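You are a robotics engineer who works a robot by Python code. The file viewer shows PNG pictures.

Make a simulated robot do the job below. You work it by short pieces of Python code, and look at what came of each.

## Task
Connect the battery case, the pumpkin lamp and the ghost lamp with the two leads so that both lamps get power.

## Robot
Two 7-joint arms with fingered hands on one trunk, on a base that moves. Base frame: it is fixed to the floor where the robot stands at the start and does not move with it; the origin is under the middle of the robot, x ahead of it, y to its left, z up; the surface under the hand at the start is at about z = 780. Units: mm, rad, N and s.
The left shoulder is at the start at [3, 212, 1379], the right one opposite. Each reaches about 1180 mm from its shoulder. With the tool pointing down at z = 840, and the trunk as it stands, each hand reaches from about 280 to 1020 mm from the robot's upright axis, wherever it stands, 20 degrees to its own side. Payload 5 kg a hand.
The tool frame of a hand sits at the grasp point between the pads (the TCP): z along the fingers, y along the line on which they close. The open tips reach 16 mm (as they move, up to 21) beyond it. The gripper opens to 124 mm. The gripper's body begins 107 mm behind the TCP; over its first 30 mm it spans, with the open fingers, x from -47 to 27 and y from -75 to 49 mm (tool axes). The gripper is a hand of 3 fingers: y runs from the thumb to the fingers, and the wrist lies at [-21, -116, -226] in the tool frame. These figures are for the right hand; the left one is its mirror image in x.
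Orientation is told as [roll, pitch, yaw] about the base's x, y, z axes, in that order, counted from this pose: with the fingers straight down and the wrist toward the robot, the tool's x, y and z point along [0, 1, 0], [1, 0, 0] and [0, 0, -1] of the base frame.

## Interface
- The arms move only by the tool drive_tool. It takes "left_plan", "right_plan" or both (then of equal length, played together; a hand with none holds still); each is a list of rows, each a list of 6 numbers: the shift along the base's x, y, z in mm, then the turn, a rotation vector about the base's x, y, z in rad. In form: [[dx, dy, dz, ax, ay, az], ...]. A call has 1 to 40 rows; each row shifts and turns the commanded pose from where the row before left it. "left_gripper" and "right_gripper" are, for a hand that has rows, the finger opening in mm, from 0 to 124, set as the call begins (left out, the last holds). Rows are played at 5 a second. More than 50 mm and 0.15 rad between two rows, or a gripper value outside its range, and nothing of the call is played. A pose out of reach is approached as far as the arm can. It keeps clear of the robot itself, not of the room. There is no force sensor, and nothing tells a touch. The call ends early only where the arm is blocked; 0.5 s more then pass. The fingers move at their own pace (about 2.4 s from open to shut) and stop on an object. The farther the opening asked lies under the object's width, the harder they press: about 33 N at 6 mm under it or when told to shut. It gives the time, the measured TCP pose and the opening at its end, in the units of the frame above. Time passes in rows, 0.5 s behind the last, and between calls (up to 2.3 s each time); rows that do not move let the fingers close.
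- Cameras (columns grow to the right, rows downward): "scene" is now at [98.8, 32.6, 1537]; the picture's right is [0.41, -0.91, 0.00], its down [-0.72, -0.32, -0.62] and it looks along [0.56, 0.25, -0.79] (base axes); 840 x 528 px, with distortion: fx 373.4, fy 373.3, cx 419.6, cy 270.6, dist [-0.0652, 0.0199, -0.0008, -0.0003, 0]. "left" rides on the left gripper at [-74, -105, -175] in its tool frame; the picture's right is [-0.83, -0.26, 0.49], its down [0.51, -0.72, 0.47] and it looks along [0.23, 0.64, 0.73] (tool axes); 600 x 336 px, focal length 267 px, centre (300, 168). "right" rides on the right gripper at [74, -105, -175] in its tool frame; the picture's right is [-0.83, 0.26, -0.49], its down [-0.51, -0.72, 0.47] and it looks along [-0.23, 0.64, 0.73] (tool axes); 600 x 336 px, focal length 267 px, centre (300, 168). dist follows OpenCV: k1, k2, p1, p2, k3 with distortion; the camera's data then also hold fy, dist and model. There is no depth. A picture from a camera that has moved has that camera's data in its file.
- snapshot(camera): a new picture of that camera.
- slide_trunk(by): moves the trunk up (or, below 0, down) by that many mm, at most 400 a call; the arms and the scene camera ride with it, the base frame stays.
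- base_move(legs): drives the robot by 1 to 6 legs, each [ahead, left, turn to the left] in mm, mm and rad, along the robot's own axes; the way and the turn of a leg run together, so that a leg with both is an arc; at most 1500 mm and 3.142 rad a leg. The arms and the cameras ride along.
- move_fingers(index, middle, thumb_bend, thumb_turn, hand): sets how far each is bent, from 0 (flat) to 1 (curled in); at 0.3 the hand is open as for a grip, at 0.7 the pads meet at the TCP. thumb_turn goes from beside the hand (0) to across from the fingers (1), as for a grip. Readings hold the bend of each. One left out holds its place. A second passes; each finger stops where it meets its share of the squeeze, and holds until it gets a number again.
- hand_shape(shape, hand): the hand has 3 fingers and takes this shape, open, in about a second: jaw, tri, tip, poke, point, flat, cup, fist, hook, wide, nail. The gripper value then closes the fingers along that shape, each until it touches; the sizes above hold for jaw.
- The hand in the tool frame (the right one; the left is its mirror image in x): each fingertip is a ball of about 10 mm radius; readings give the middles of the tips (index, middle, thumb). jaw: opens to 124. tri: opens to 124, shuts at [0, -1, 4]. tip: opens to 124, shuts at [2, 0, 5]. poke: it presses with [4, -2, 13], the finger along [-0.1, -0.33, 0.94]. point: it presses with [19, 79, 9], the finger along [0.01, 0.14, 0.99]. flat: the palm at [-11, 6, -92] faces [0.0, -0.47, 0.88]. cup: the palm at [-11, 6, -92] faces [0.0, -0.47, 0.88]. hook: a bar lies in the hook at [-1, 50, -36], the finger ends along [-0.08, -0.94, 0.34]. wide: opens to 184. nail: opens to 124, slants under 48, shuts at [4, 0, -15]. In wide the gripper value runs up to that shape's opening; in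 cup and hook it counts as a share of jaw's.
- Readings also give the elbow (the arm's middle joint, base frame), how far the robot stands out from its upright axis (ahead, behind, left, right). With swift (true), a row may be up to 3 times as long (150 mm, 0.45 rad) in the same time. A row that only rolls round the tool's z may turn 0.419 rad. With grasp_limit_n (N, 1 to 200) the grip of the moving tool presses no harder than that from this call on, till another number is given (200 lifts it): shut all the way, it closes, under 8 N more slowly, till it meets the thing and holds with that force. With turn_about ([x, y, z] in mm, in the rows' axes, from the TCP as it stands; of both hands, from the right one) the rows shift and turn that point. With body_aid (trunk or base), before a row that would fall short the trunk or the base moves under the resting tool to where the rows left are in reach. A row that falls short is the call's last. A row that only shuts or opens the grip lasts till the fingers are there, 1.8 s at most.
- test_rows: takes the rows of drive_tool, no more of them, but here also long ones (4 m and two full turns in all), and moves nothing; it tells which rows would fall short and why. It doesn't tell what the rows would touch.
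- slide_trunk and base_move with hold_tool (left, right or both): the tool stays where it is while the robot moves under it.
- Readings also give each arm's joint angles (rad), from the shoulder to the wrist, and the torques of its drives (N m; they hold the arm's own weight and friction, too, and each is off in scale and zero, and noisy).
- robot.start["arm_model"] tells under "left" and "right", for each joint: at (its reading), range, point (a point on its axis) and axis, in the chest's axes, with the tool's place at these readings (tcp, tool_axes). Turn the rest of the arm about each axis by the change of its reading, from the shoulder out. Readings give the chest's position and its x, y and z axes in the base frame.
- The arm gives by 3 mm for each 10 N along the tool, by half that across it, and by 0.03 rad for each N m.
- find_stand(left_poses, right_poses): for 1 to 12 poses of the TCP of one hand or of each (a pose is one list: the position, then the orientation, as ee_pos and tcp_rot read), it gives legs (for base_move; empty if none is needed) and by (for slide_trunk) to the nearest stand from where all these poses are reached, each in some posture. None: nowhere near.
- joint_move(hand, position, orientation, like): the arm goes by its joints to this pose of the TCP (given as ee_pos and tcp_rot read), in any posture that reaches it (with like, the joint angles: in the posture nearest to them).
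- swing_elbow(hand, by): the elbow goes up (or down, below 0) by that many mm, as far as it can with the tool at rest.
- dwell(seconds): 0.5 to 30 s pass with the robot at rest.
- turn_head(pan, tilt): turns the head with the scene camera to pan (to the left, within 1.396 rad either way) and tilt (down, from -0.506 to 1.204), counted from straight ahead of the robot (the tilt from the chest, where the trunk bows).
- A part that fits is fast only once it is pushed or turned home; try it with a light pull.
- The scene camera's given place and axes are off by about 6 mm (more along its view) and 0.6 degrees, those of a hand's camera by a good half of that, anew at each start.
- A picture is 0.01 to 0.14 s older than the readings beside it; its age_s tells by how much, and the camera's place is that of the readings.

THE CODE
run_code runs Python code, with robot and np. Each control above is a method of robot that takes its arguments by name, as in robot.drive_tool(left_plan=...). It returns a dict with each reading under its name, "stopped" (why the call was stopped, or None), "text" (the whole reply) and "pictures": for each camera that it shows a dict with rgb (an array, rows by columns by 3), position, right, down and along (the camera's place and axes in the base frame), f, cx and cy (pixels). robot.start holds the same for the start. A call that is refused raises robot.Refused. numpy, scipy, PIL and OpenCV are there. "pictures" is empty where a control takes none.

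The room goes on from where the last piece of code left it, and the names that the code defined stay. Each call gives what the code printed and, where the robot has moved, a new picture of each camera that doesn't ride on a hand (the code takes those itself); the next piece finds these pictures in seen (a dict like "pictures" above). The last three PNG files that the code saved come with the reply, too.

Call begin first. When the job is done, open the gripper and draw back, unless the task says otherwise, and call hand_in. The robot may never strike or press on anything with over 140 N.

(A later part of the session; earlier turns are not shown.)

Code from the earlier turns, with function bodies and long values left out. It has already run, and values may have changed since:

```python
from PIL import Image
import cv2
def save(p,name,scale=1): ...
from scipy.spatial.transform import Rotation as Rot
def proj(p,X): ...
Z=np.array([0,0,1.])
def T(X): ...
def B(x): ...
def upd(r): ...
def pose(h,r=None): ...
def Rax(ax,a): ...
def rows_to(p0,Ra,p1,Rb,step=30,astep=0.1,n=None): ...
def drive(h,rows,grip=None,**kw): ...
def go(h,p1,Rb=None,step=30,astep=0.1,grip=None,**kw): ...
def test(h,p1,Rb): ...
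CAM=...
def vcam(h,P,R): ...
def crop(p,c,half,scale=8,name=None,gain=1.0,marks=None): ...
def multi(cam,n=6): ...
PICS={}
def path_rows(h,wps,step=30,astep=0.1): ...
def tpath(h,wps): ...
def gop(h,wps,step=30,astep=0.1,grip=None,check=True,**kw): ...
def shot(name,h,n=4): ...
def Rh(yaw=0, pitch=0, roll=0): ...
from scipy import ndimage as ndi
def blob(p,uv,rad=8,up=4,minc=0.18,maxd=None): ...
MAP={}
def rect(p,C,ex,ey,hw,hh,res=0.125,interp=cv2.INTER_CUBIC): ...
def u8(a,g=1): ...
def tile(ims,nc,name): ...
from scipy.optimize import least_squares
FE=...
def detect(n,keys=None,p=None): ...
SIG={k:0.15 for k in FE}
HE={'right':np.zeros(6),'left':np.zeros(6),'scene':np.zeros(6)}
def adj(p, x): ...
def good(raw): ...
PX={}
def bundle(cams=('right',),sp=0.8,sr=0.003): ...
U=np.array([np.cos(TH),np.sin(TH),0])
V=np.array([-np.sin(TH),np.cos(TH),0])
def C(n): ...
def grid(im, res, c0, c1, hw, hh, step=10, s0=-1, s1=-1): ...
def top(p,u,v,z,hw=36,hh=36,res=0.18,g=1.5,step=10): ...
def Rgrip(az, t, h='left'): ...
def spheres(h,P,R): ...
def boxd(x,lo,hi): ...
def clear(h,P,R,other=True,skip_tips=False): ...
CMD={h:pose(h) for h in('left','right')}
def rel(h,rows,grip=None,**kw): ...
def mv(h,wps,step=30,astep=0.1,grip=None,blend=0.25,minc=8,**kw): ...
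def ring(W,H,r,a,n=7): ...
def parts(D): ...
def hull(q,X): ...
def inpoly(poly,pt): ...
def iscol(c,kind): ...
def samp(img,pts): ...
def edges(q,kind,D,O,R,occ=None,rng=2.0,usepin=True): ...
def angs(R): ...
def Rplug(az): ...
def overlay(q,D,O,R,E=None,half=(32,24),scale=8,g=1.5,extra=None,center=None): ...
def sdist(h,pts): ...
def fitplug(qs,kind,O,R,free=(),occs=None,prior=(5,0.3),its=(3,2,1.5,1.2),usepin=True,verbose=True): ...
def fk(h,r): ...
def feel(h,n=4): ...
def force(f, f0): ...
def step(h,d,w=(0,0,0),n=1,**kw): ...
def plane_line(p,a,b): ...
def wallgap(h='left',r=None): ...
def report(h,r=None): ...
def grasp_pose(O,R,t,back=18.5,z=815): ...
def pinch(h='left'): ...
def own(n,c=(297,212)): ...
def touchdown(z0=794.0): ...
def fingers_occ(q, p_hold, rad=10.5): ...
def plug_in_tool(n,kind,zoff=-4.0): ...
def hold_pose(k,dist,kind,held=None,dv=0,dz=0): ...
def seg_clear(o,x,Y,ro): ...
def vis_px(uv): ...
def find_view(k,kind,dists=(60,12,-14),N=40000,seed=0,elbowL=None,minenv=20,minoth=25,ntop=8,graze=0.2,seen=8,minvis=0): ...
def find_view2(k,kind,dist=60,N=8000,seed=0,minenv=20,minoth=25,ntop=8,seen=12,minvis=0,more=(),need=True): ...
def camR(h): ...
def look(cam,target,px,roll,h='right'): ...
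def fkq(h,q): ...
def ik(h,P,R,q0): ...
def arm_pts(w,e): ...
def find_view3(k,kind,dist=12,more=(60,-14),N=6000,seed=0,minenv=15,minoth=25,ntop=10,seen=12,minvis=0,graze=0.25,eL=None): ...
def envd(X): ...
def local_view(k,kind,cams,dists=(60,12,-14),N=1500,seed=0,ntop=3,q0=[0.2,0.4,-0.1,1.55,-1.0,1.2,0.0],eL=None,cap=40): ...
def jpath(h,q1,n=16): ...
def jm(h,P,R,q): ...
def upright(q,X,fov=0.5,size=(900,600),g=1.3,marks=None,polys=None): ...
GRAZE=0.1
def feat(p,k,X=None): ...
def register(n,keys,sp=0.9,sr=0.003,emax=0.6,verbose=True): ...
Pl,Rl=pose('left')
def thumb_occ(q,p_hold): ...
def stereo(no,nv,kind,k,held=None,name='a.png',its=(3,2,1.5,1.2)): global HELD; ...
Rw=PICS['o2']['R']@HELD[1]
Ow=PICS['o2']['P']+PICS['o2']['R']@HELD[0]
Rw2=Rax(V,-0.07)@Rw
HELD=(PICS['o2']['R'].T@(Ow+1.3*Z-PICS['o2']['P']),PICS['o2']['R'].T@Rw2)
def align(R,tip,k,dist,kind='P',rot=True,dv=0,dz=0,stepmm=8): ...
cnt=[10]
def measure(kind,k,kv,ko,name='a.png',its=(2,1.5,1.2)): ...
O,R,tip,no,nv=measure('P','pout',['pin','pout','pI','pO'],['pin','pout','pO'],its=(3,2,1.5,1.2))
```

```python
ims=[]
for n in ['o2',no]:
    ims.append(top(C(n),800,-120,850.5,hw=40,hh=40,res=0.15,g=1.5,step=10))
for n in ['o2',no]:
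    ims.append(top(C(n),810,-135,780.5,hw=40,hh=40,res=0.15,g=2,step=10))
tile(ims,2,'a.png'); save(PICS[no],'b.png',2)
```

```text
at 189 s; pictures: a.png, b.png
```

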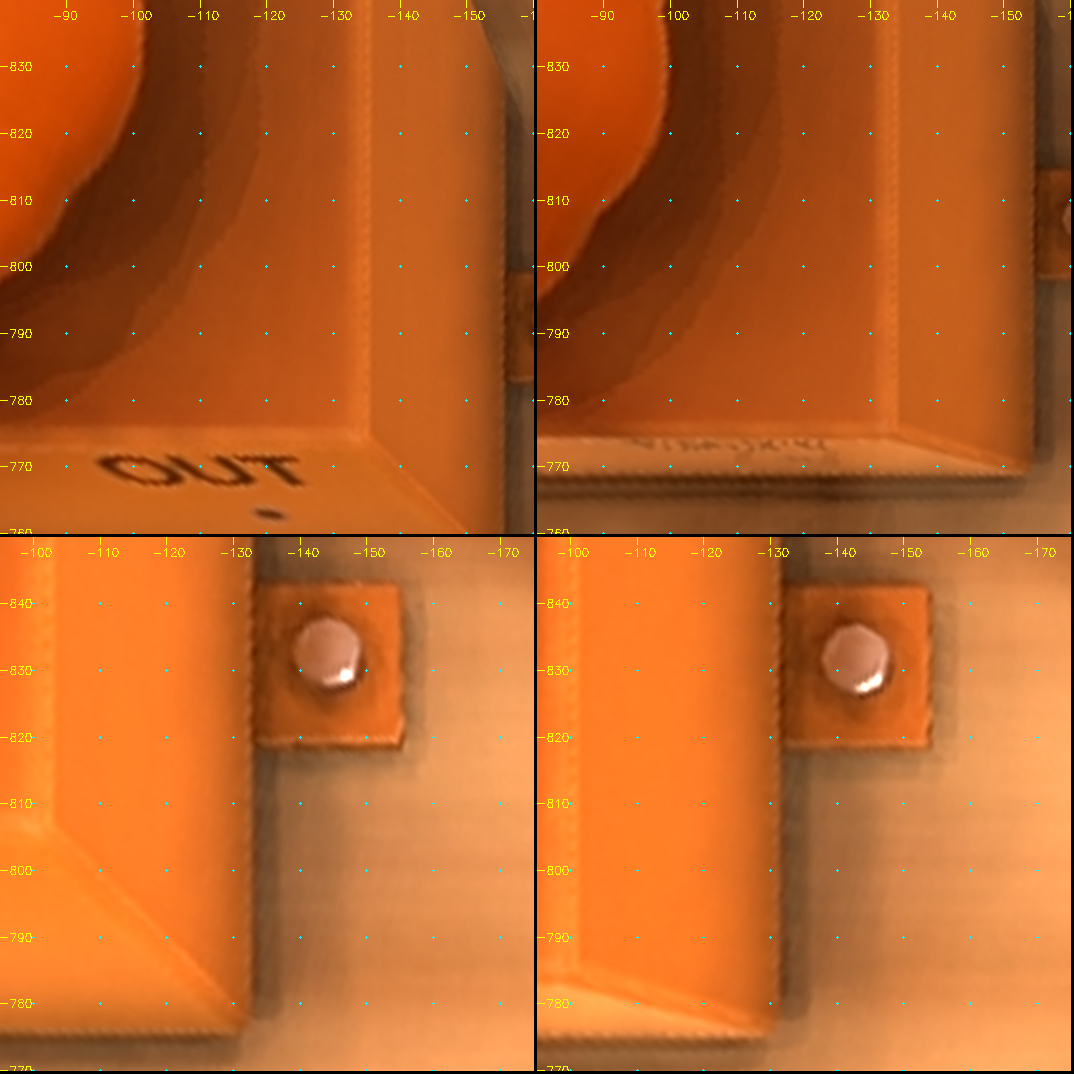

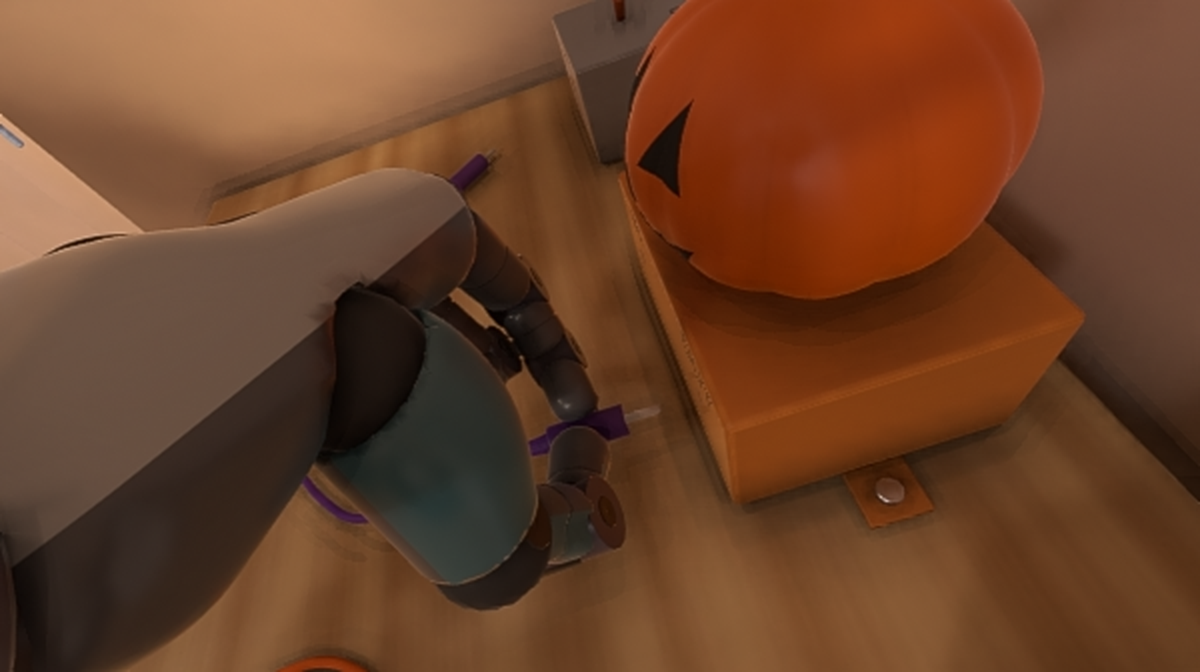

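```python
def profile(q,X,al,ac,hl,hw,res=0.05):
    xs=np.arange(-hw,hw+1e-6,res); ys=np.linspace(-hl,hl,25); G,Hh=np.meshgrid(xs,ys)
    uv=proj(q,X+G.reshape(-1,1)*ac+Hh.reshape(-1,1)*al).astype(np.float32); H,W=q['rgb'].shape[:2]
    if uv.min()<0 or uv[:,0].max()>W-1 or uv[:,1].max()>H-1: return None
    pr=cv2.remap(np.asarray(q['rgb'],np.float32),uv[:,0].reshape(G.shape),uv[:,1].reshape(G.shape),cv2.INTER_CUBIC).mean(0)
    return ndi.gaussian_filter1d(pr,0.3/res,axis=0,order=1)
def edge_shift(qr,q,e,hw=3.0,srch=4.0,res=0.05):
    X,al,ac,hl=e; a=profile(qr,X,al,ac,hl,hw); b=profile(q,X,al,ac,hl,hw+srch)
    if a is None or b is None: return None
    n=len(a); sc=np.array([(a*b[i:i+n]).sum()/np.sqrt((a*a).sum()*(b[i:i+n]**2).sum()) for i in range(len(b)-n+1)]); i=np.argmax(sc)
    return (i*res-srch),sc[i]
def register_e(n,ref,EDG,sp=0.9,sr=0.003,verbose=True,minsc=0.75):
    p=PICS[n]; he=HE[p['cam']]; x=np.zeros(6); qr=C(ref)
    for it in range(3):
        q=adj(p,he+x); ob=[]
        for name,e in EDG.items():
            s=edge_shift(qr,q,e,srch=4.0 if it==0 else 1.5)
            if s is None or s[1]<minsc: continue
            X,al,ac,hl=e; uv=proj(q,X+s[0]*ac); t=proj(q,X+s[0]*ac+al)-uv; t/=np.linalg.norm(t); ob.append((name,X,uv,np.array([t[1],-t[0]]),s))
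        def fn(x):
            q=adj(p,he+x); return np.r_[[(proj(q,X)-uv)@nn/0.15 for _,X,uv,nn,_ in ob],x/np.r_[[sp]*3,[sr]*3]]
        s=least_squares(fn,x,x_scale=[1,1,1,.004,.004,.004],loss='soft_l1'); x=s.x
    PX[n]=x
    if verbose: print(n,'shift',x[:3],x[3:]*1000,{o[0]:(round(float(r*0.15),2),round(float(o[4][1]),2)) for o,r in zip(ob,s.fun)})
EDGP={'tr1':(B([790,-134,850.5]),U,V,8),'tr2':(B([830,-134,850.5]),U,V,10),'br1':(B([797,-133,780.5]),U,V,12),'br2':(B([860,-133,780.5]),U,V,8),
      'tabR':(B([830,-155.5,780.5]),U,V,7),'tabF':(B([819.3,-146,782]),V,U,6),'tabB':(B([842.5,-146,782]),V,U,6),'tf1':(B([775,-120,850.5]),V,U,8),'tf2':(B([775,-70,850.5]),V,U,12),
      'bf':(B([775.3,-110,780.5]),V,U,15)}
register_e(no,'o2',EDGP)
O,R,tip=stereo(no,nv,'P','pout',its=(2,1.5,1.2))
```

```text
o11 shift [-0.26  1.29  0.22] [-0.67  3.89 -2.3 ] {'tr1': (0.07, 0.97), 'tr2': (-0.09, 0.98), 'br1': (0.07, 0.99), 'br2': (-0.06, 1.0), 'tabR': (0.0, 0.97), 'tabF': (-0.04, 0.95), 'tabB': (0.02, 0.97), 'tf2': (1.26, 0.79), 'bf': (-0.39, 0.96)}
P front [ 745.14 -102.92  819.9 ] tip [ 759.34 -102.89  819.91] az,el,roll(deg) [0.13 0.04 0.02] n [87, 24] rms 0.29 sd [0.13 0.14 0.2 ] [0.06 0.59 0.46] {}
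tip - hole [-15.08   0.71  -0.39]  front - hole [-29.28   0.68  -0.4 ]
at 189 s; pictures: a.png
```

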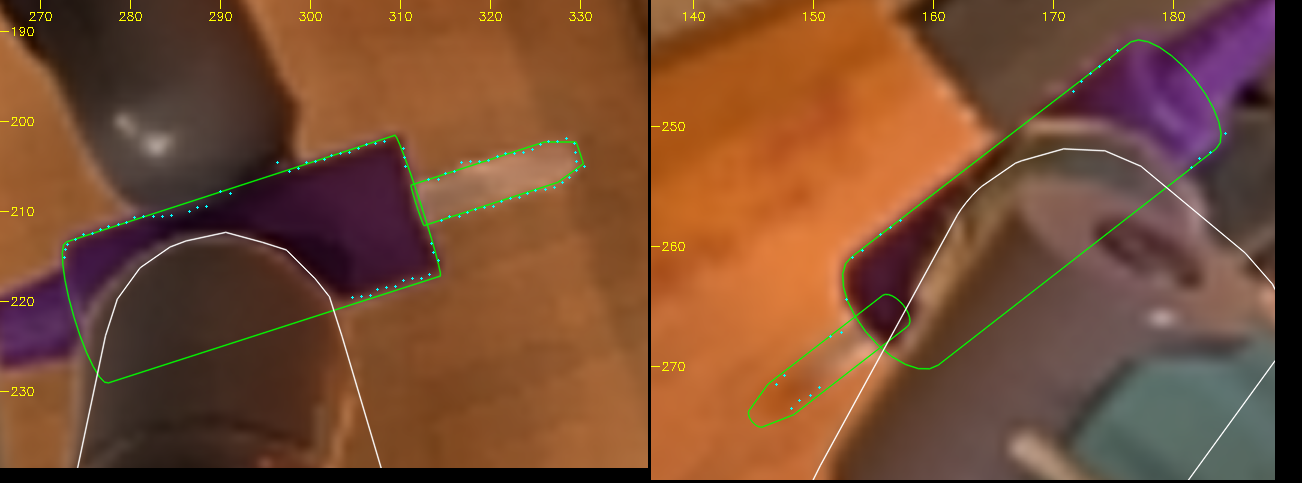

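```python
for k in ['tf1','tf2','bf']: EDGP.pop(k,None)
def measure2(kind,k,kv,ref,EDG,name='a.png',its=(2,1.5,1.2)):
    cnt[0]+=1; no,nv='o%d'%cnt[0],'v%d'%cnt[0]
    upd(robot.dwell(seconds=0.5)); shot(nv,'right',6); shot(no,'left',6)
    register(nv,kv); register_e(no,ref,EDG)
    return stereo(no,nv,kind,k,name=name,its=its)+(no,nv)
step('left',[11,-0.65,0.35],n=4)
O,R,tip,no,nv=measure2('P','pout',['pout','pO'],'o2',EDGP)
Image.fromarray(upright(C(nv),MAP['pout']-20*U,0.3,(1100,600),g=1.7,marks=[MAP['pout'],tip])).save('b.png')
report('left')
```

```text
v12 shift [-0.21 -0.91  0.26] [ 3.15 -0.13  2.02] {'pout': ([-0.01, -0.03], 18, 0.0)}
o12 shift [ 0.31  0.16 -0.27] [-0.19  1.07  1.05] {'tr1': (-0.0, 0.99), 'tr2': (0.0, 0.99), 'br1': (0.07, 0.99), 'br2': (0.01, 1.0), 'tabR': (-0.08, 0.97), 'tabF': (-0.07, 0.94), 'tabB': (0.06, 0.97)}
P front [ 755.69 -103.15  819.12] tip [ 769.89 -103.01  819.38] az,el,roll(deg) [0.57 1.07 0.01] n [87, 35] rms 0.30 sd [0.14 0.15 0.21] [0.06 0.55 0.46] {}
tip - hole [-4.53  0.58 -0.92]  front - hole [-18.73   0.44  -1.19]
left cmd [ 736.83 -100.72  808.82] meas-cmd [-0.17 -0.49 -0.92] [-0.46 -3.76  2.37] elbow [ 312.   57. 1007.] gap 2.5 q [0.742, -0.014, -0.777, 1.204, -0.257, -1.901, 2.274]
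   forearm {'ghost': 98, 'pump': 142}
at 192 s; pictures: scene, a.png, b.png
```

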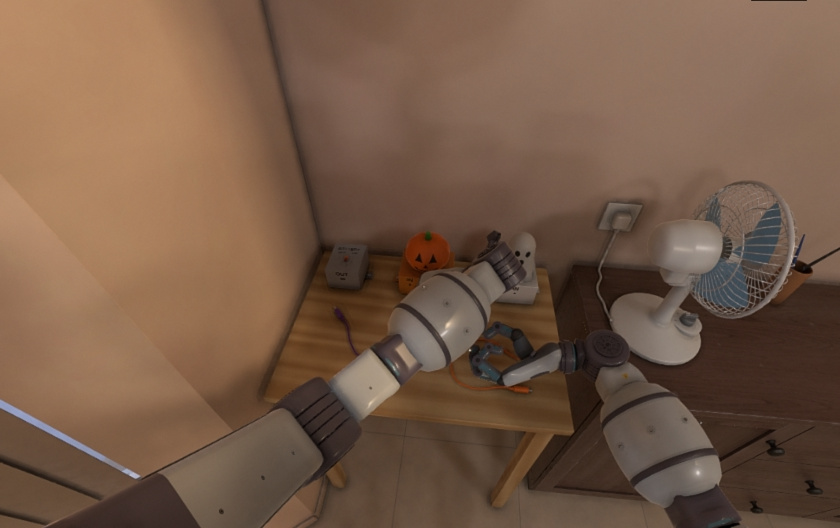

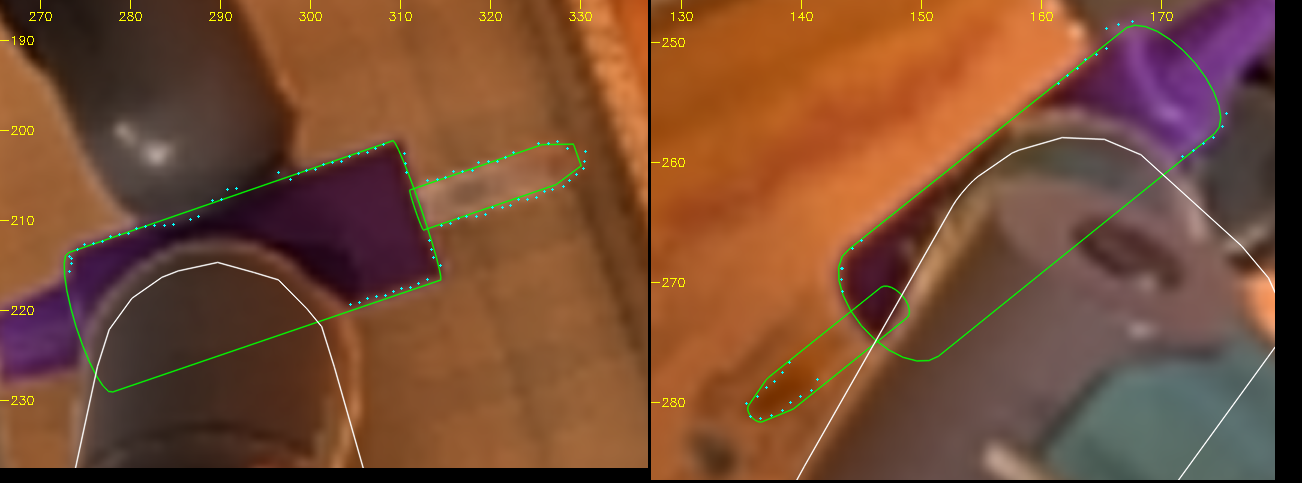

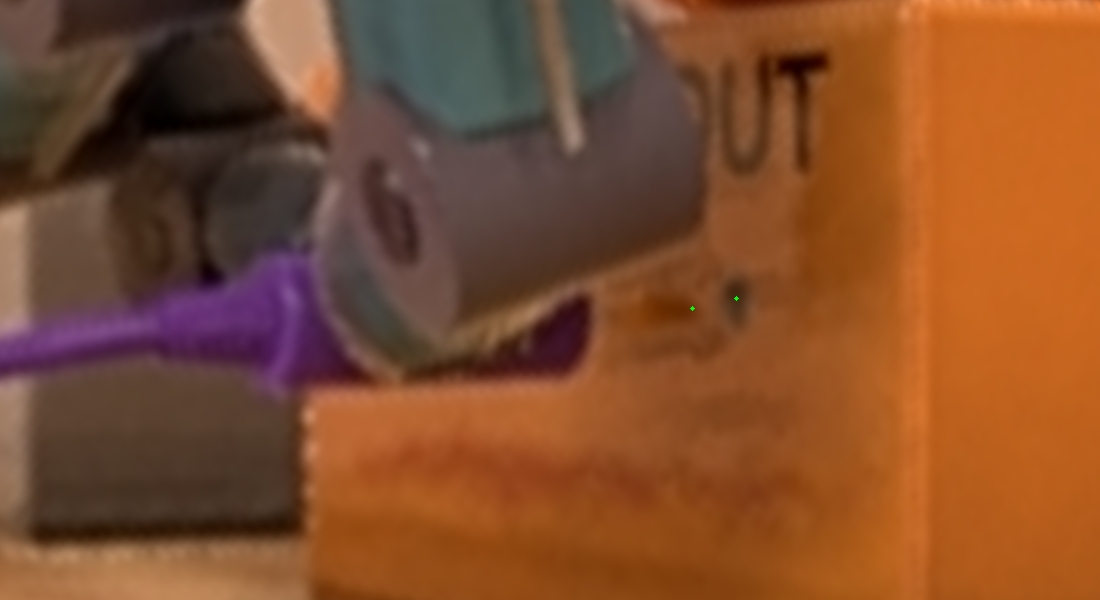

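```python
def handpos(no): 
    q=C(no); Rm=np.stack([q['right'],q['down'],q['along']],1)@camR('left').T
    return q['position']+Rm@(np.array([-30,-5,0.])-CAM['left']['p'])
print(T(handpos('o11')),T(handpos('o12')))
step('left',[0,-0.5,0.9])
O,R,tip,no,nv=measure2('P','pout',['pout'],'o2',EDGP); print(T(handpos(no)))
step('left',[1.5,0,0])
O,R,tip,no,nv=measure2('P','pout',['pout'],'o2',EDGP); print(T(handpos(no)))
Image.fromarray(upright(C(nv),MAP['pout']-20*U,0.3,(1100,600),g=1.7,marks=[MAP['pout'],tip])).save('b.png')
for n in ['v2','v11','v12','v13','v14']: print(n,T(C(n)['position']),proj(C(n),MAP['pout']),T(PICS[n]['position']),PICS[n]['rd']['chest position'])
```

```text
[ 758.94 -107.26  814.9 ] [ 769.46 -108.15  814.48]
v13 shift [-0.17 -0.76  0.22] [ 2.65 -0.11  1.7 ] {'pout': ([-0.0, -0.02], 23, 0.0)}
o13 shift [ 0.76  0.28 -0.21] [-0.9   1.41  0.17] {'tr1': (0.0, 0.97), 'tr2': (0.0, 0.98), 'br1': (0.02, 0.99), 'br2': (0.03, 1.0), 'tabR': (-0.06, 0.96), 'tabF': (-0.14, 0.94), 'tabB': (0.12, 0.96)}
P front [ 756.89 -103.14  820.28] tip [ 771.09 -102.97  820.52] az,el,roll(deg) [0.68 0.98 0.01] n [84, 39] rms 0.29 sd [0.12 0.15 0.18] [0.06 0.47 0.46] {}
tip - hole [-3.33  0.62  0.22]  front - hole [-17.53   0.45  -0.02]
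[ 770.53 -108.    815.29]
v14 shift [-0.11 -0.76  0.26] [2.69 0.17 1.61] {'pout': ([-0.0, -0.02], 24, 0.1)}
o14 shift [0.45 0.02 0.03] [0.75 0.73 1.09] {'tr1': (0.02, 0.97), 'tr2': (-0.03, 0.98), 'br1': (0.07, 0.99), 'br2': (0.03, 1.0), 'tabR': (-0.08, 0.94), 'tabF': (-0.15, 0.93), 'tabB': (0.13, 0.96)}
P front [ 757.87 -104.1   820.33] tip [ 772.07 -103.9   820.51] az,el,roll(deg) [0.84 0.73 0.01] n [83, 33] rms 0.29 sd [0.12 0.15 0.2 ] [0.06 0.54 0.48] {}
tip - hole [-2.35 -0.3   0.21]  front - hole [-16.55  -0.51   0.03]
[ 771.49 -109.1   815.64]
v2 [ 602.51 -407.57  825.59] [132.77 284.49] [ 599.97 -404.66  826.3 ] [45.0, -122.3, 1381.5]
v11 [ 602.17 -407.63  826.18] [132.8  284.47] [ 599.6  -404.76  826.62] [42.7, -120.6, 1382.4]
v12 [ 602.1  -407.64  826.08] [132.82 284.7 ] [ 599.55 -404.81  826.6 ] [43.3, -120.3, 1381.9]
v13 [ 602.2  -407.69  826.21] [132.87 284.33] [ 599.58 -404.83  826.6 ] [43.3, -120.3, 1381.9]
v14 [ 602.14 -407.66  826.26] [132.67 284.34] [ 599.58 -404.83  826.6 ] [43.3, -120.3, 1381.9]
at 196 s; pictures: scene, a.png, b.png
```

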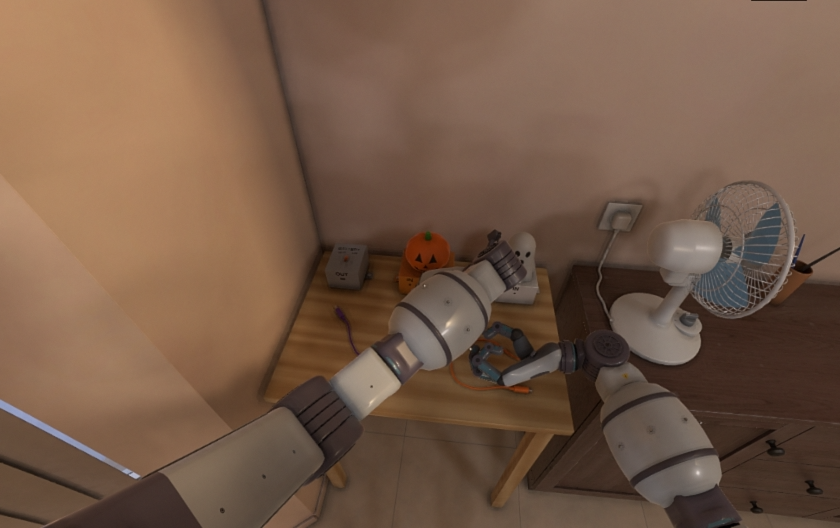

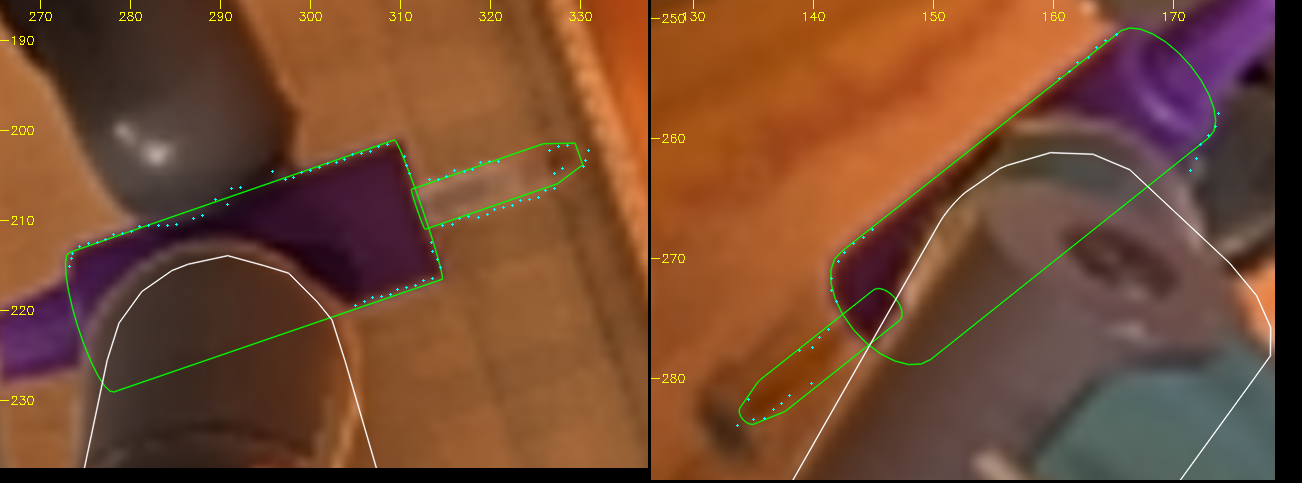

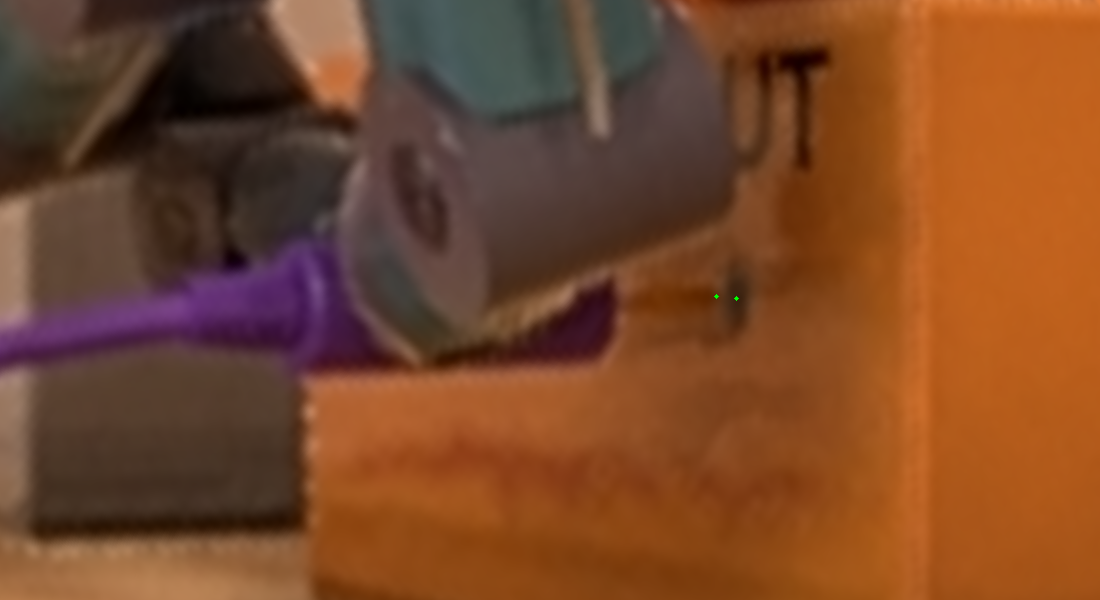

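```python
f0=feel('left',8); trav=0
def push(d,n=4):
    global trav
    step('left',[d,0,0]); trav+=d; f=feel('left',n); F=force(f,f0)
    print('travel %.1f'%trav,'F',F,'meas-cmd',T(f['P']-CMD['left'][0]),f['tips'][[0,2]].ravel()); return F
for d in (2,1.5,1.5,2):
    F=push(d)
    if np.linalg.norm(F)>3.5: break
O,R,tip,no,nv=measure2('P','pout',['pout'],'o2',EDGP)
Image.fromarray(upright(C(nv),MAP['pout']-20*U,0.3,(1100,600),g=1.7,marks=[MAP['pout'],tip])).save('b.png')
```

```text
travel 2.0 F [ 0.27  0.01 -0.43] meas-cmd [0.08 0.4  0.18] [ -7.3    9.3  -14.3   -3.9  -14.57 -16.05]
travel 3.5 F [ 0.42  0.1  -0.52] meas-cmd [ 0.14 -0.54  1.51] [ -7.3    9.3  -14.3   -3.1  -14.25 -15.9 ]
travel 5.0 F [ 0.1  -0.05 -0.03] meas-cmd [ 1.03 -0.78  0.21] [ -7.3   9.3 -14.3  -3.5 -14.3 -16.2]
travel 7.0 F [ 1.48  0.12 -0.08] meas-cmd [ 0.6  -0.29  0.61] [ -6.48  10.12 -14.38  -3.5  -14.3  -16.2 ]
v15 no marks
o15 shift [ 0.72 -0.05 -0.07] [ 0.13  0.83 -0.9 ] {'tr1': (0.0, 0.94), 'tr2': (-0.0, 0.97), 'br1': (0.01, 0.99), 'br2': (0.06, 1.0), 'tabR': (-0.07, 0.95), 'tabF': (-0.14, 0.93), 'tabB': (0.12, 0.95)}
P front [ 764.54 -104.39  822.15] tip [ 778.73 -103.88  822.33] az,el,roll(deg) [ 2.04  0.75 -0.01] n [67, 35] rms 0.32 sd [0.14 0.19 0.18] [0.06 0.49 0.58] {}
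tip - hole [ 4.31 -0.29  2.03]  front - hole [-9.88 -0.8   1.85]
at 211 s; pictures: scene, a.png, b.png
```

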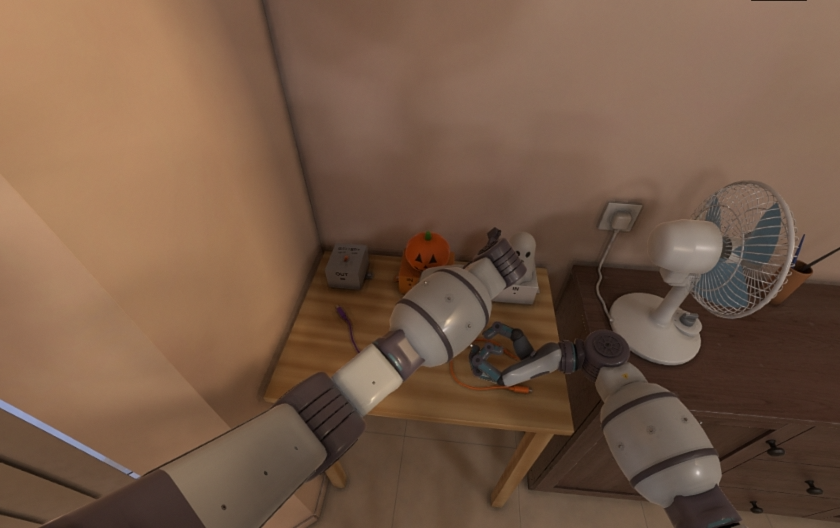

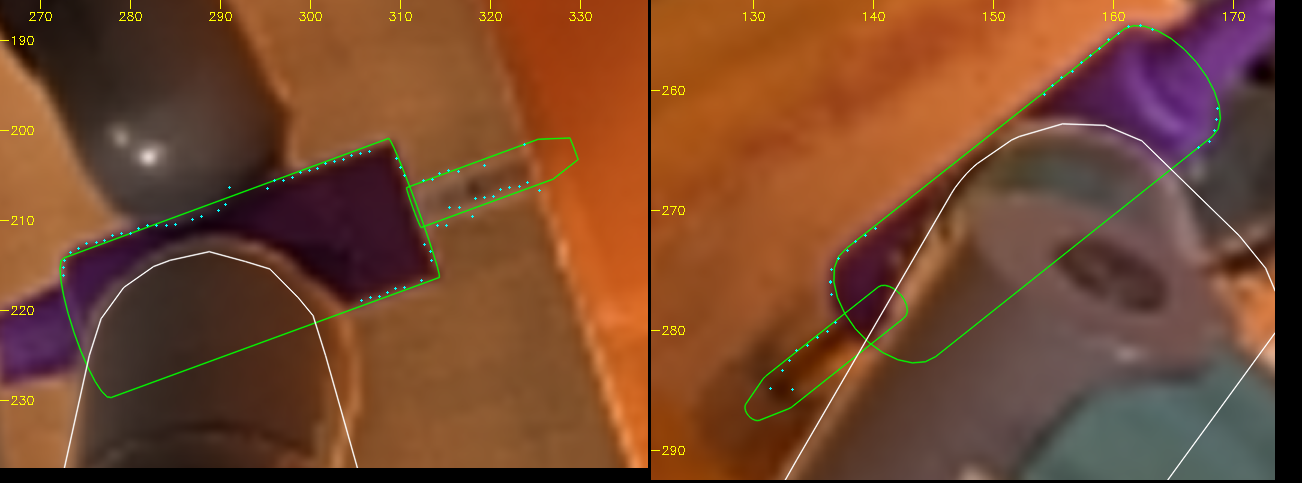

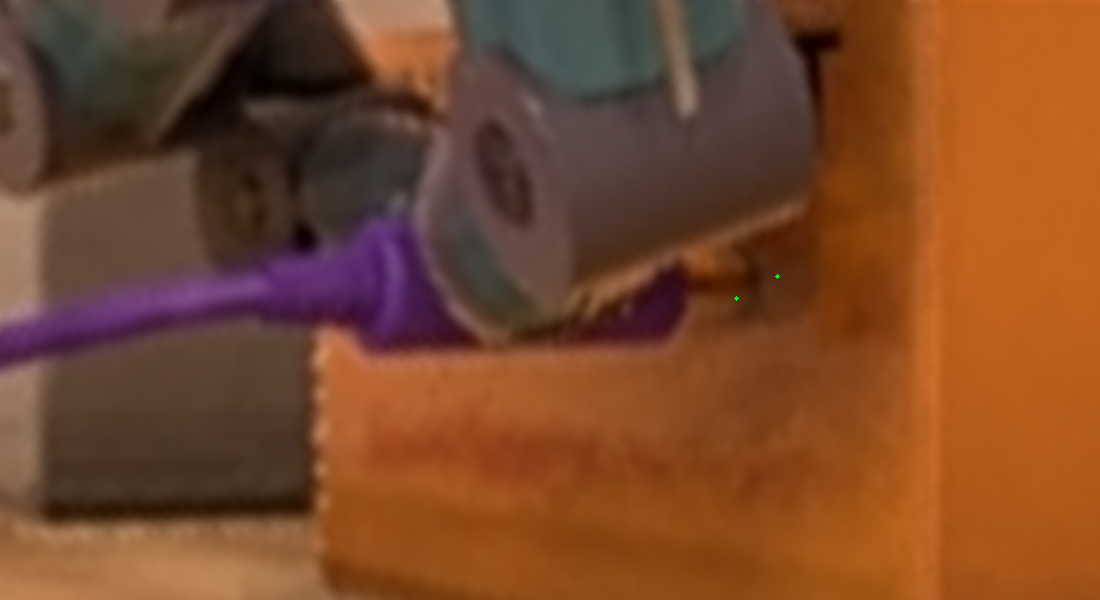

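```python
def samecam(n,ref):
    for k in ['position','right','down','along']: PICS[n][k]=PICS[ref][k]
    PX[n]=PX[ref]
def measure3(kind,k,vref,ref,EDG,name='a.png',its=(2,1.5,1.2)):
    cnt[0]+=1; no,nv='o%d'%cnt[0],'v%d'%cnt[0]
    shot(nv,'right',6); shot(no,'left',6); samecam(nv,vref); register_e(no,ref,EDG,verbose=False)
    return stereo(no,nv,kind,k,name=name,its=its)+(no,nv)
for d in (1.5,1.5,1.5,1.5,1.5):
    F=push(d)
    if np.linalg.norm(F)>9: break
O,R,tip,no,nv=measure3('P','pout','v13','o2',EDGP)
Image.fromarray(upright(C(nv),MAP['pout']-20*U,0.3,(1100,600),g=1.7,marks=[MAP['pout'],O])).save('b.png')
```

```text
travel 8.5 F [ 2.82  1.49 -0.54] meas-cmd [-0.39 -0.63  0.18] [ -6.3  10.1 -14.1  -3.8 -13.8 -16.5]
travel 10.0 F [ 1.64  0.51 -0.38] meas-cmd [-0.29 -0.36  0.03] [ -6.3   10.1  -14.1   -3.2  -13.43 -16.35]
travel 11.5 F [ 2.05  0.03 -0.23] meas-cmd [0.83 0.32 0.46] [ -6.2   10.03 -14.07  -2.85 -14.4  -16.4 ]
travel 13.0 F [3.28 1.18 0.11] meas-cmd [-0.44 -0.12  0.21] [ -6.53  10.4  -13.77  -3.7  -14.1  -16.6 ]
travel 14.5 F [6.33 2.29 0.11] meas-cmd [-1.43 -0.38  0.66] [ -5.3  10.2 -13.8  -3.7 -14.1 -16.6]
P front [ 769.16 -103.63  820.21] tip [ 783.36 -103.5   820.43] az,el,roll(deg) [ 0.51  0.88 -0.1 ] n [52, 31] rms 0.38 sd [0.19 0.2  0.19] [0.06 0.52 0.6 ] {}
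tip - hole [8.94 0.09 0.12]  front - hole [-5.26 -0.03 -0.1 ]
at 224 s; pictures: scene, a.png, b.png
```

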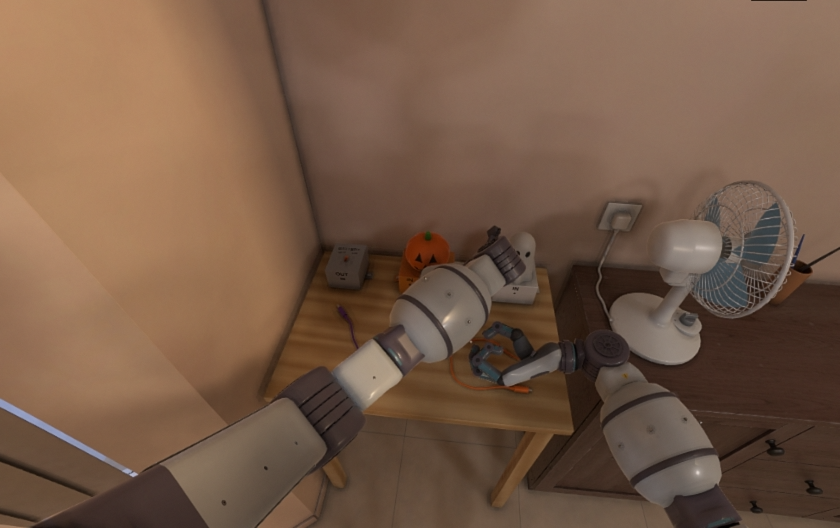

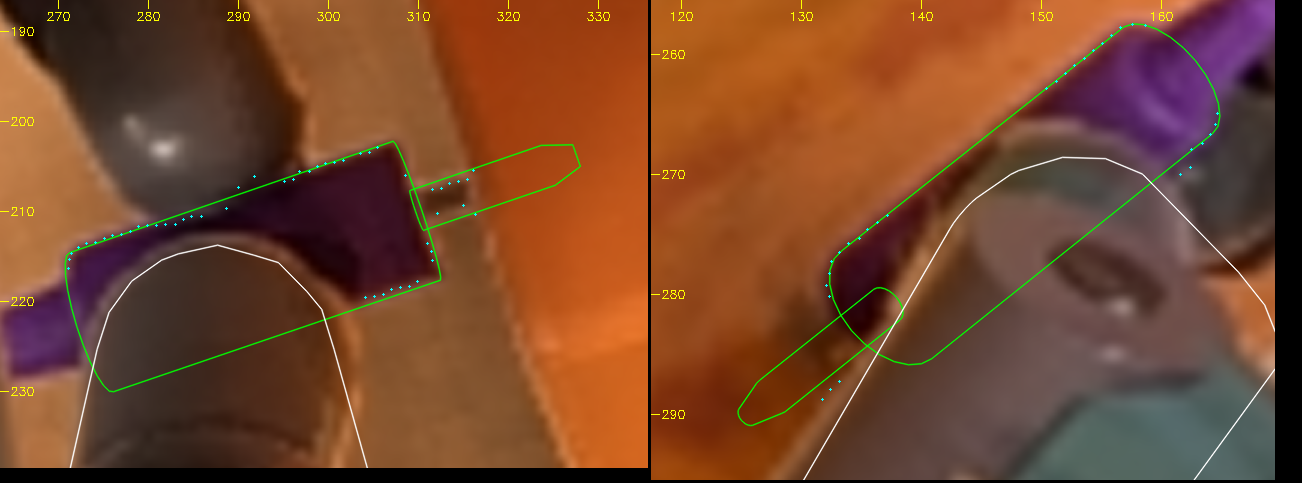

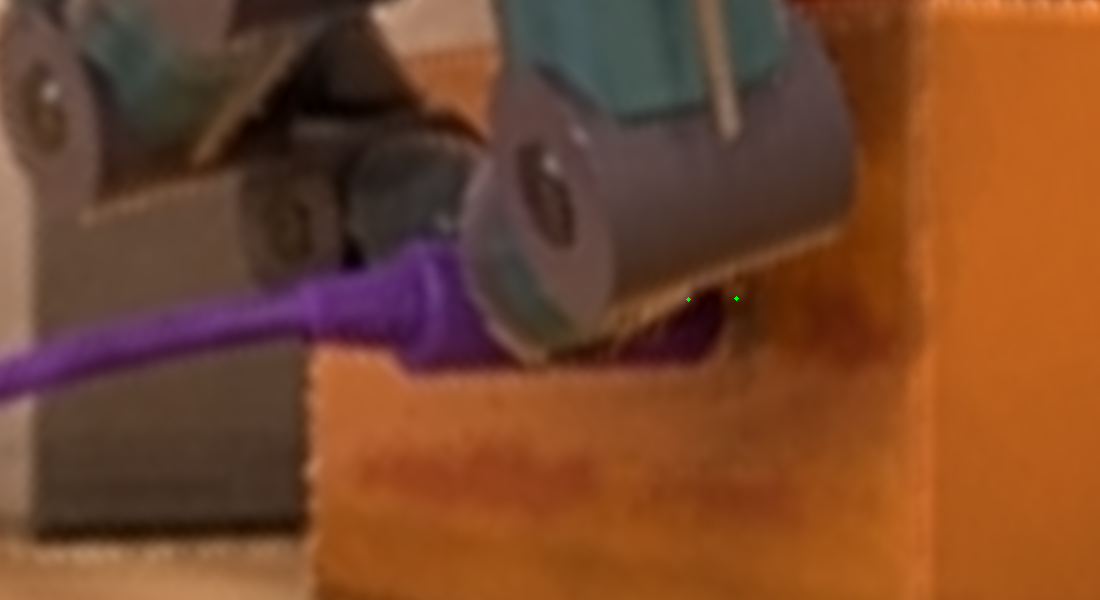

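```python
r=rel('left',[[0]*6]*2,grip=0,grasp_limit_n=40)
step('left',[0,-0.4,0])
for d in (1,1,1,1):
    F=push(d)
    if np.linalg.norm(F)>16: break
O,R,tip,no,nv=measure3('P','pout','v13','o2',EDGP)
Image.fromarray(upright(C(nv),MAP['pout']-20*U,0.3,(1100,600),g=1.7,marks=[MAP['pout'],O])).save('b.png')
```

```text
travel 15.5 F [ 7.99  2.35 -0.05] meas-cmd [-2.   -0.26  0.58] [ -5.3  10.2 -13.8  -3.7 -14.1 -16.6]
travel 16.5 F [8.88 1.66 0.11] meas-cmd [-3.79 -0.59  0.78] [ -5.3  10.2 -13.8  -3.7 -14.1 -16.6]
travel 17.5 F [11.5   1.46 -0.41] meas-cmd [-3.93 -1.16  0.18] [ -5.3  10.2 -13.8  -3.7 -14.1 -16.6]
travel 18.5 F [8.16 1.57 0.41] meas-cmd [-1.79 -0.46  0.46] [ -5.3  10.2 -13.8  -3.7 -14.1 -16.6]
P front [ 773.52 -104.37  820.86] tip [ 787.7  -104.46  821.56] az,el,roll(deg) [-0.36  2.82  0.1 ] n [26, 24] rms 0.30 sd [0.22 0.29 0.36] [0.06 0.82 0.75] {}
tip - hole [13.28 -0.86  1.26]  front - hole [-0.9  -0.77  0.56]
at 235 s; pictures: scene, a.png, b.png
```

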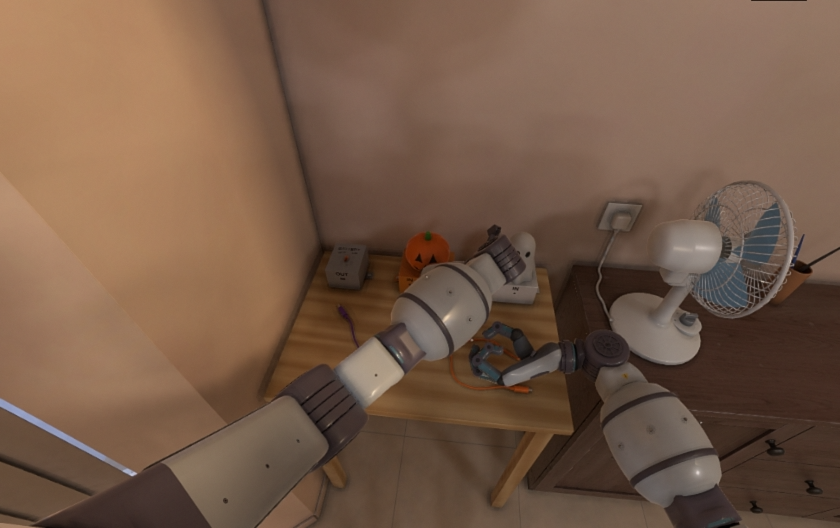

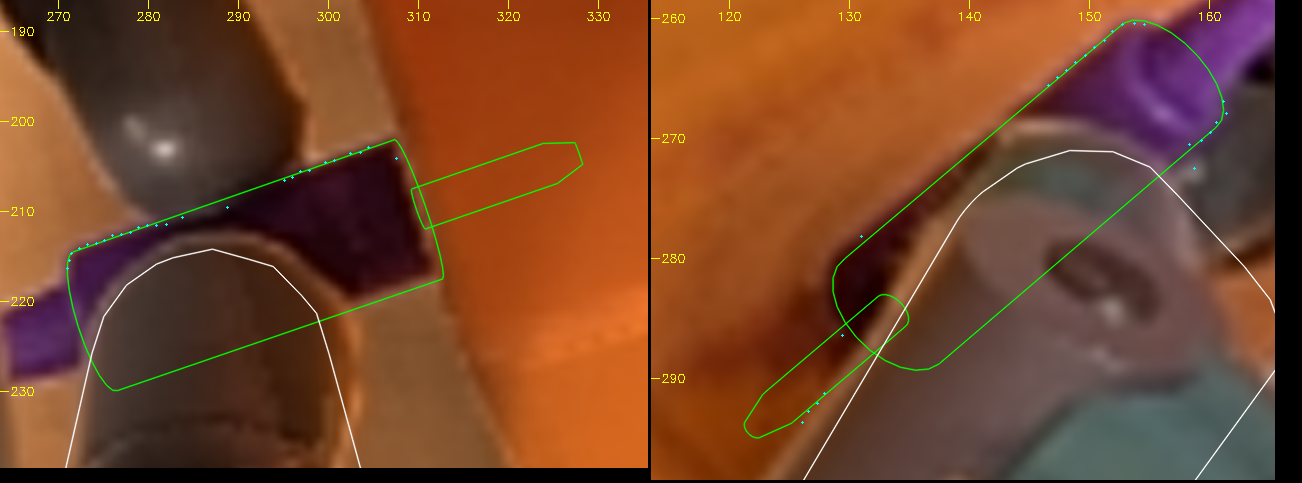

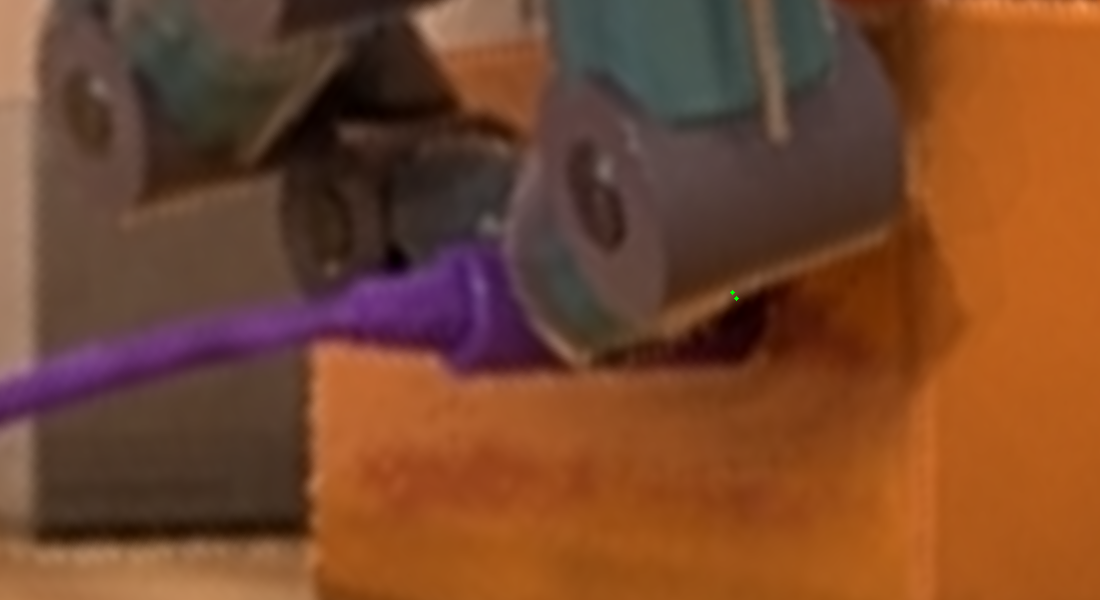

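```python
for d in (1,1,1):
    F=push(d)
    if np.linalg.norm(F)>14: break
O,R,tip,no,nv=measure3('P','pout','v13','o2',EDGP)
Image.fromarray(upright(C(nv),MAP['pout']-20*U,0.3,(1100,600),g=1.7,marks=[MAP['pout'],O])).save('b.png')
```

```text
travel 19.5 F [ 8.49  1.46 -0.38] meas-cmd [-1.52  0.93  0.03] [ -5.3  10.2 -13.8  -3.7 -14.1 -16.6]
travel 20.5 F [9.82 1.68 0.1 ] meas-cmd [-2.11 -1.5   0.48] [ -5.3  10.2 -13.8  -3.7 -14.1 -16.6]
travel 21.5 F [10.9   0.42 -1.23] meas-cmd [-3.05 -1.63  0.38] [ -5.3   10.2  -13.8   -3.6  -13.4  -16.45]
P front [ 774.95 -104.95  822.09] tip [ 789.09 -105.62  823.28] az,el,roll(deg) [-2.7   4.8   0.26] n [27, 22] rms 0.30 sd [0.2  0.35 0.46] [0.06 1.04 0.89] {}
tip - hole [14.67 -2.02  2.97]  front - hole [ 0.53 -1.36  1.79]
at 243 s; pictures: scene, a.png, b.png
```

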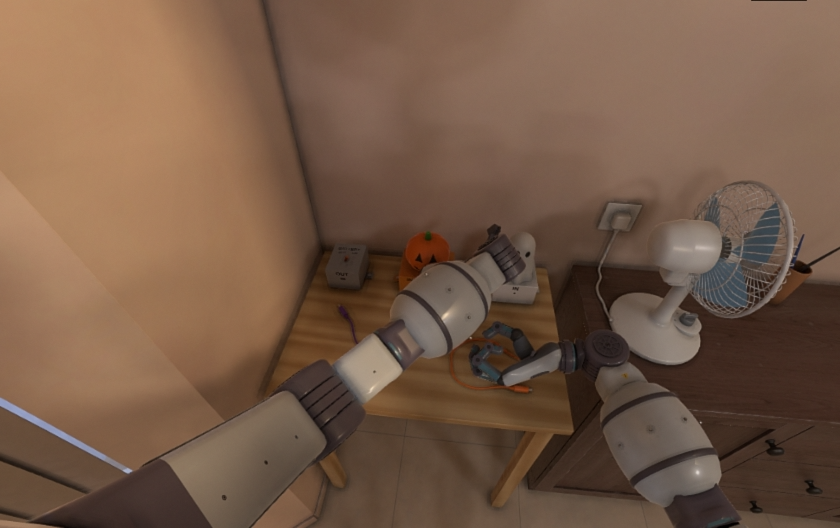

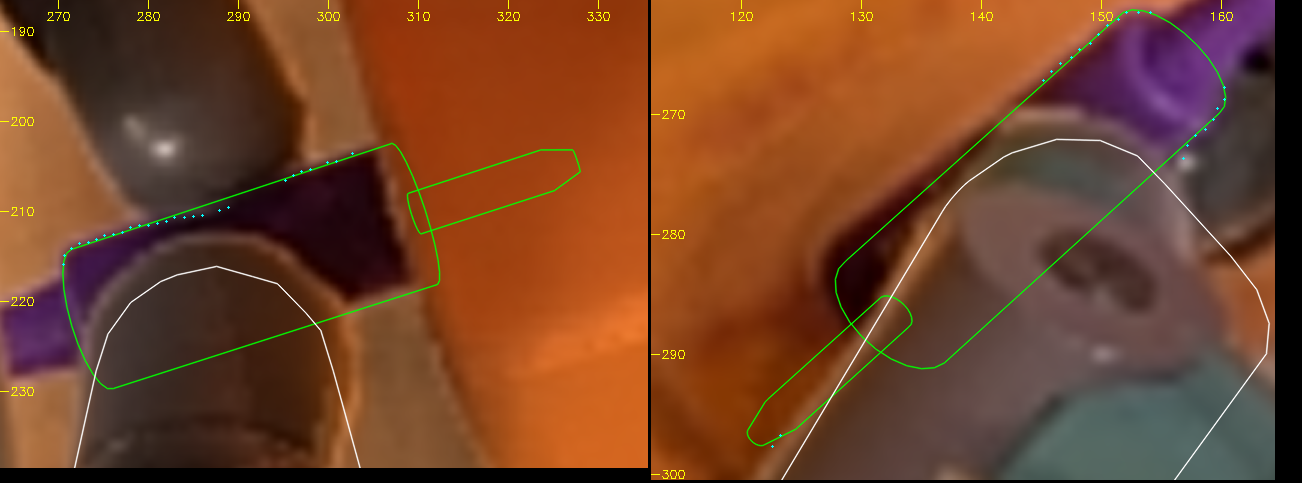

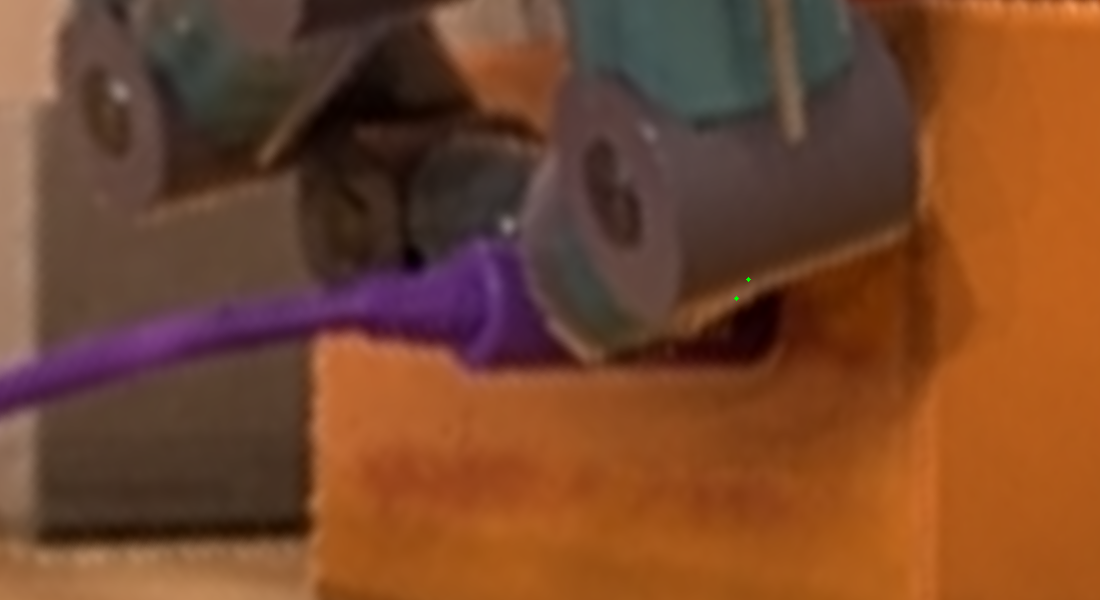

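```python
def rear_px(nv,ref,X,half=7):
    # shift (mm along u) of the plug's rear end between two pictures of the resting right camera
    a=rect(C(ref),X,U,-Z,half,7,0.1)[0]; b=rect(C(nv),X,U,-Z,half+6,9,0.1)[0]
    m=cv2.matchTemplate(b,a,cv2.TM_CCOEFF_NORMED); j,i=np.unravel_index(m.argmax(),m.shape); return round(i*0.1-6,2),round(2-j*0.1,2),round(float(m.max()),2)
def vshot(vref):
    cnt[0]+=1; n='v%d'%cnt[0]; shot(n,'right',4); samecam(n,vref); return n
ref=nv; Xr=MAP['pout']-U*37
for d in (1,1,1):
    F=push(d); print('   rear moved',rear_px(vshot('v13'),ref,Xr))
    if np.linalg.norm(F)>14.5: break
for d in (-3,-2,-1.5,-1,-1,-1,-1):
    F=push(d); print('   rear moved',rear_px(vshot('v13'),ref,Xr))
    if F[0]<-2.0: break
```

```text
travel 22.5 F [13.46  0.24 -1.02] meas-cmd [-3.96 -1.67  0.36] [ -5.3  10.2 -13.8  -3.6 -13.9 -16.3]
   rear moved (np.float64(0.1), np.float64(-0.1), 0.98)
travel 23.5 F [16.59  0.54 -1.55] meas-cmd [-4.87 -1.71  0.28] [ -5.3  10.2 -13.8  -2.8 -13.6 -16.4]
   rear moved (np.float64(0.4), np.float64(-0.3), 0.99)
travel 20.5 F [7.58 2.01 0.45] meas-cmd [-2.02 -1.54  0.48] [ -5.3  10.2 -13.8  -2.8 -13.6 -16.4]
   rear moved (np.float64(-0.4), np.float64(0.5), 0.99)
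travel 18.5 F [-0.2   3.13 -2.17] meas-cmd [-0.55 -1.65  0.18] [ -5.3  10.2 -13.8  -2.8 -13.6 -16.4]
   rear moved (np.float64(-0.7), np.float64(0.6), 0.99)
travel 17.0 F [-3.47  3.78 -0.66] meas-cmd [ 1.   -1.13 -0.12] [ -5.3  10.2 -13.8  -4.  -14.  -15.9]
   rear moved (np.float64(-1.2), np.float64(0.8), 0.98)
at 255 s; pictures: scene
```

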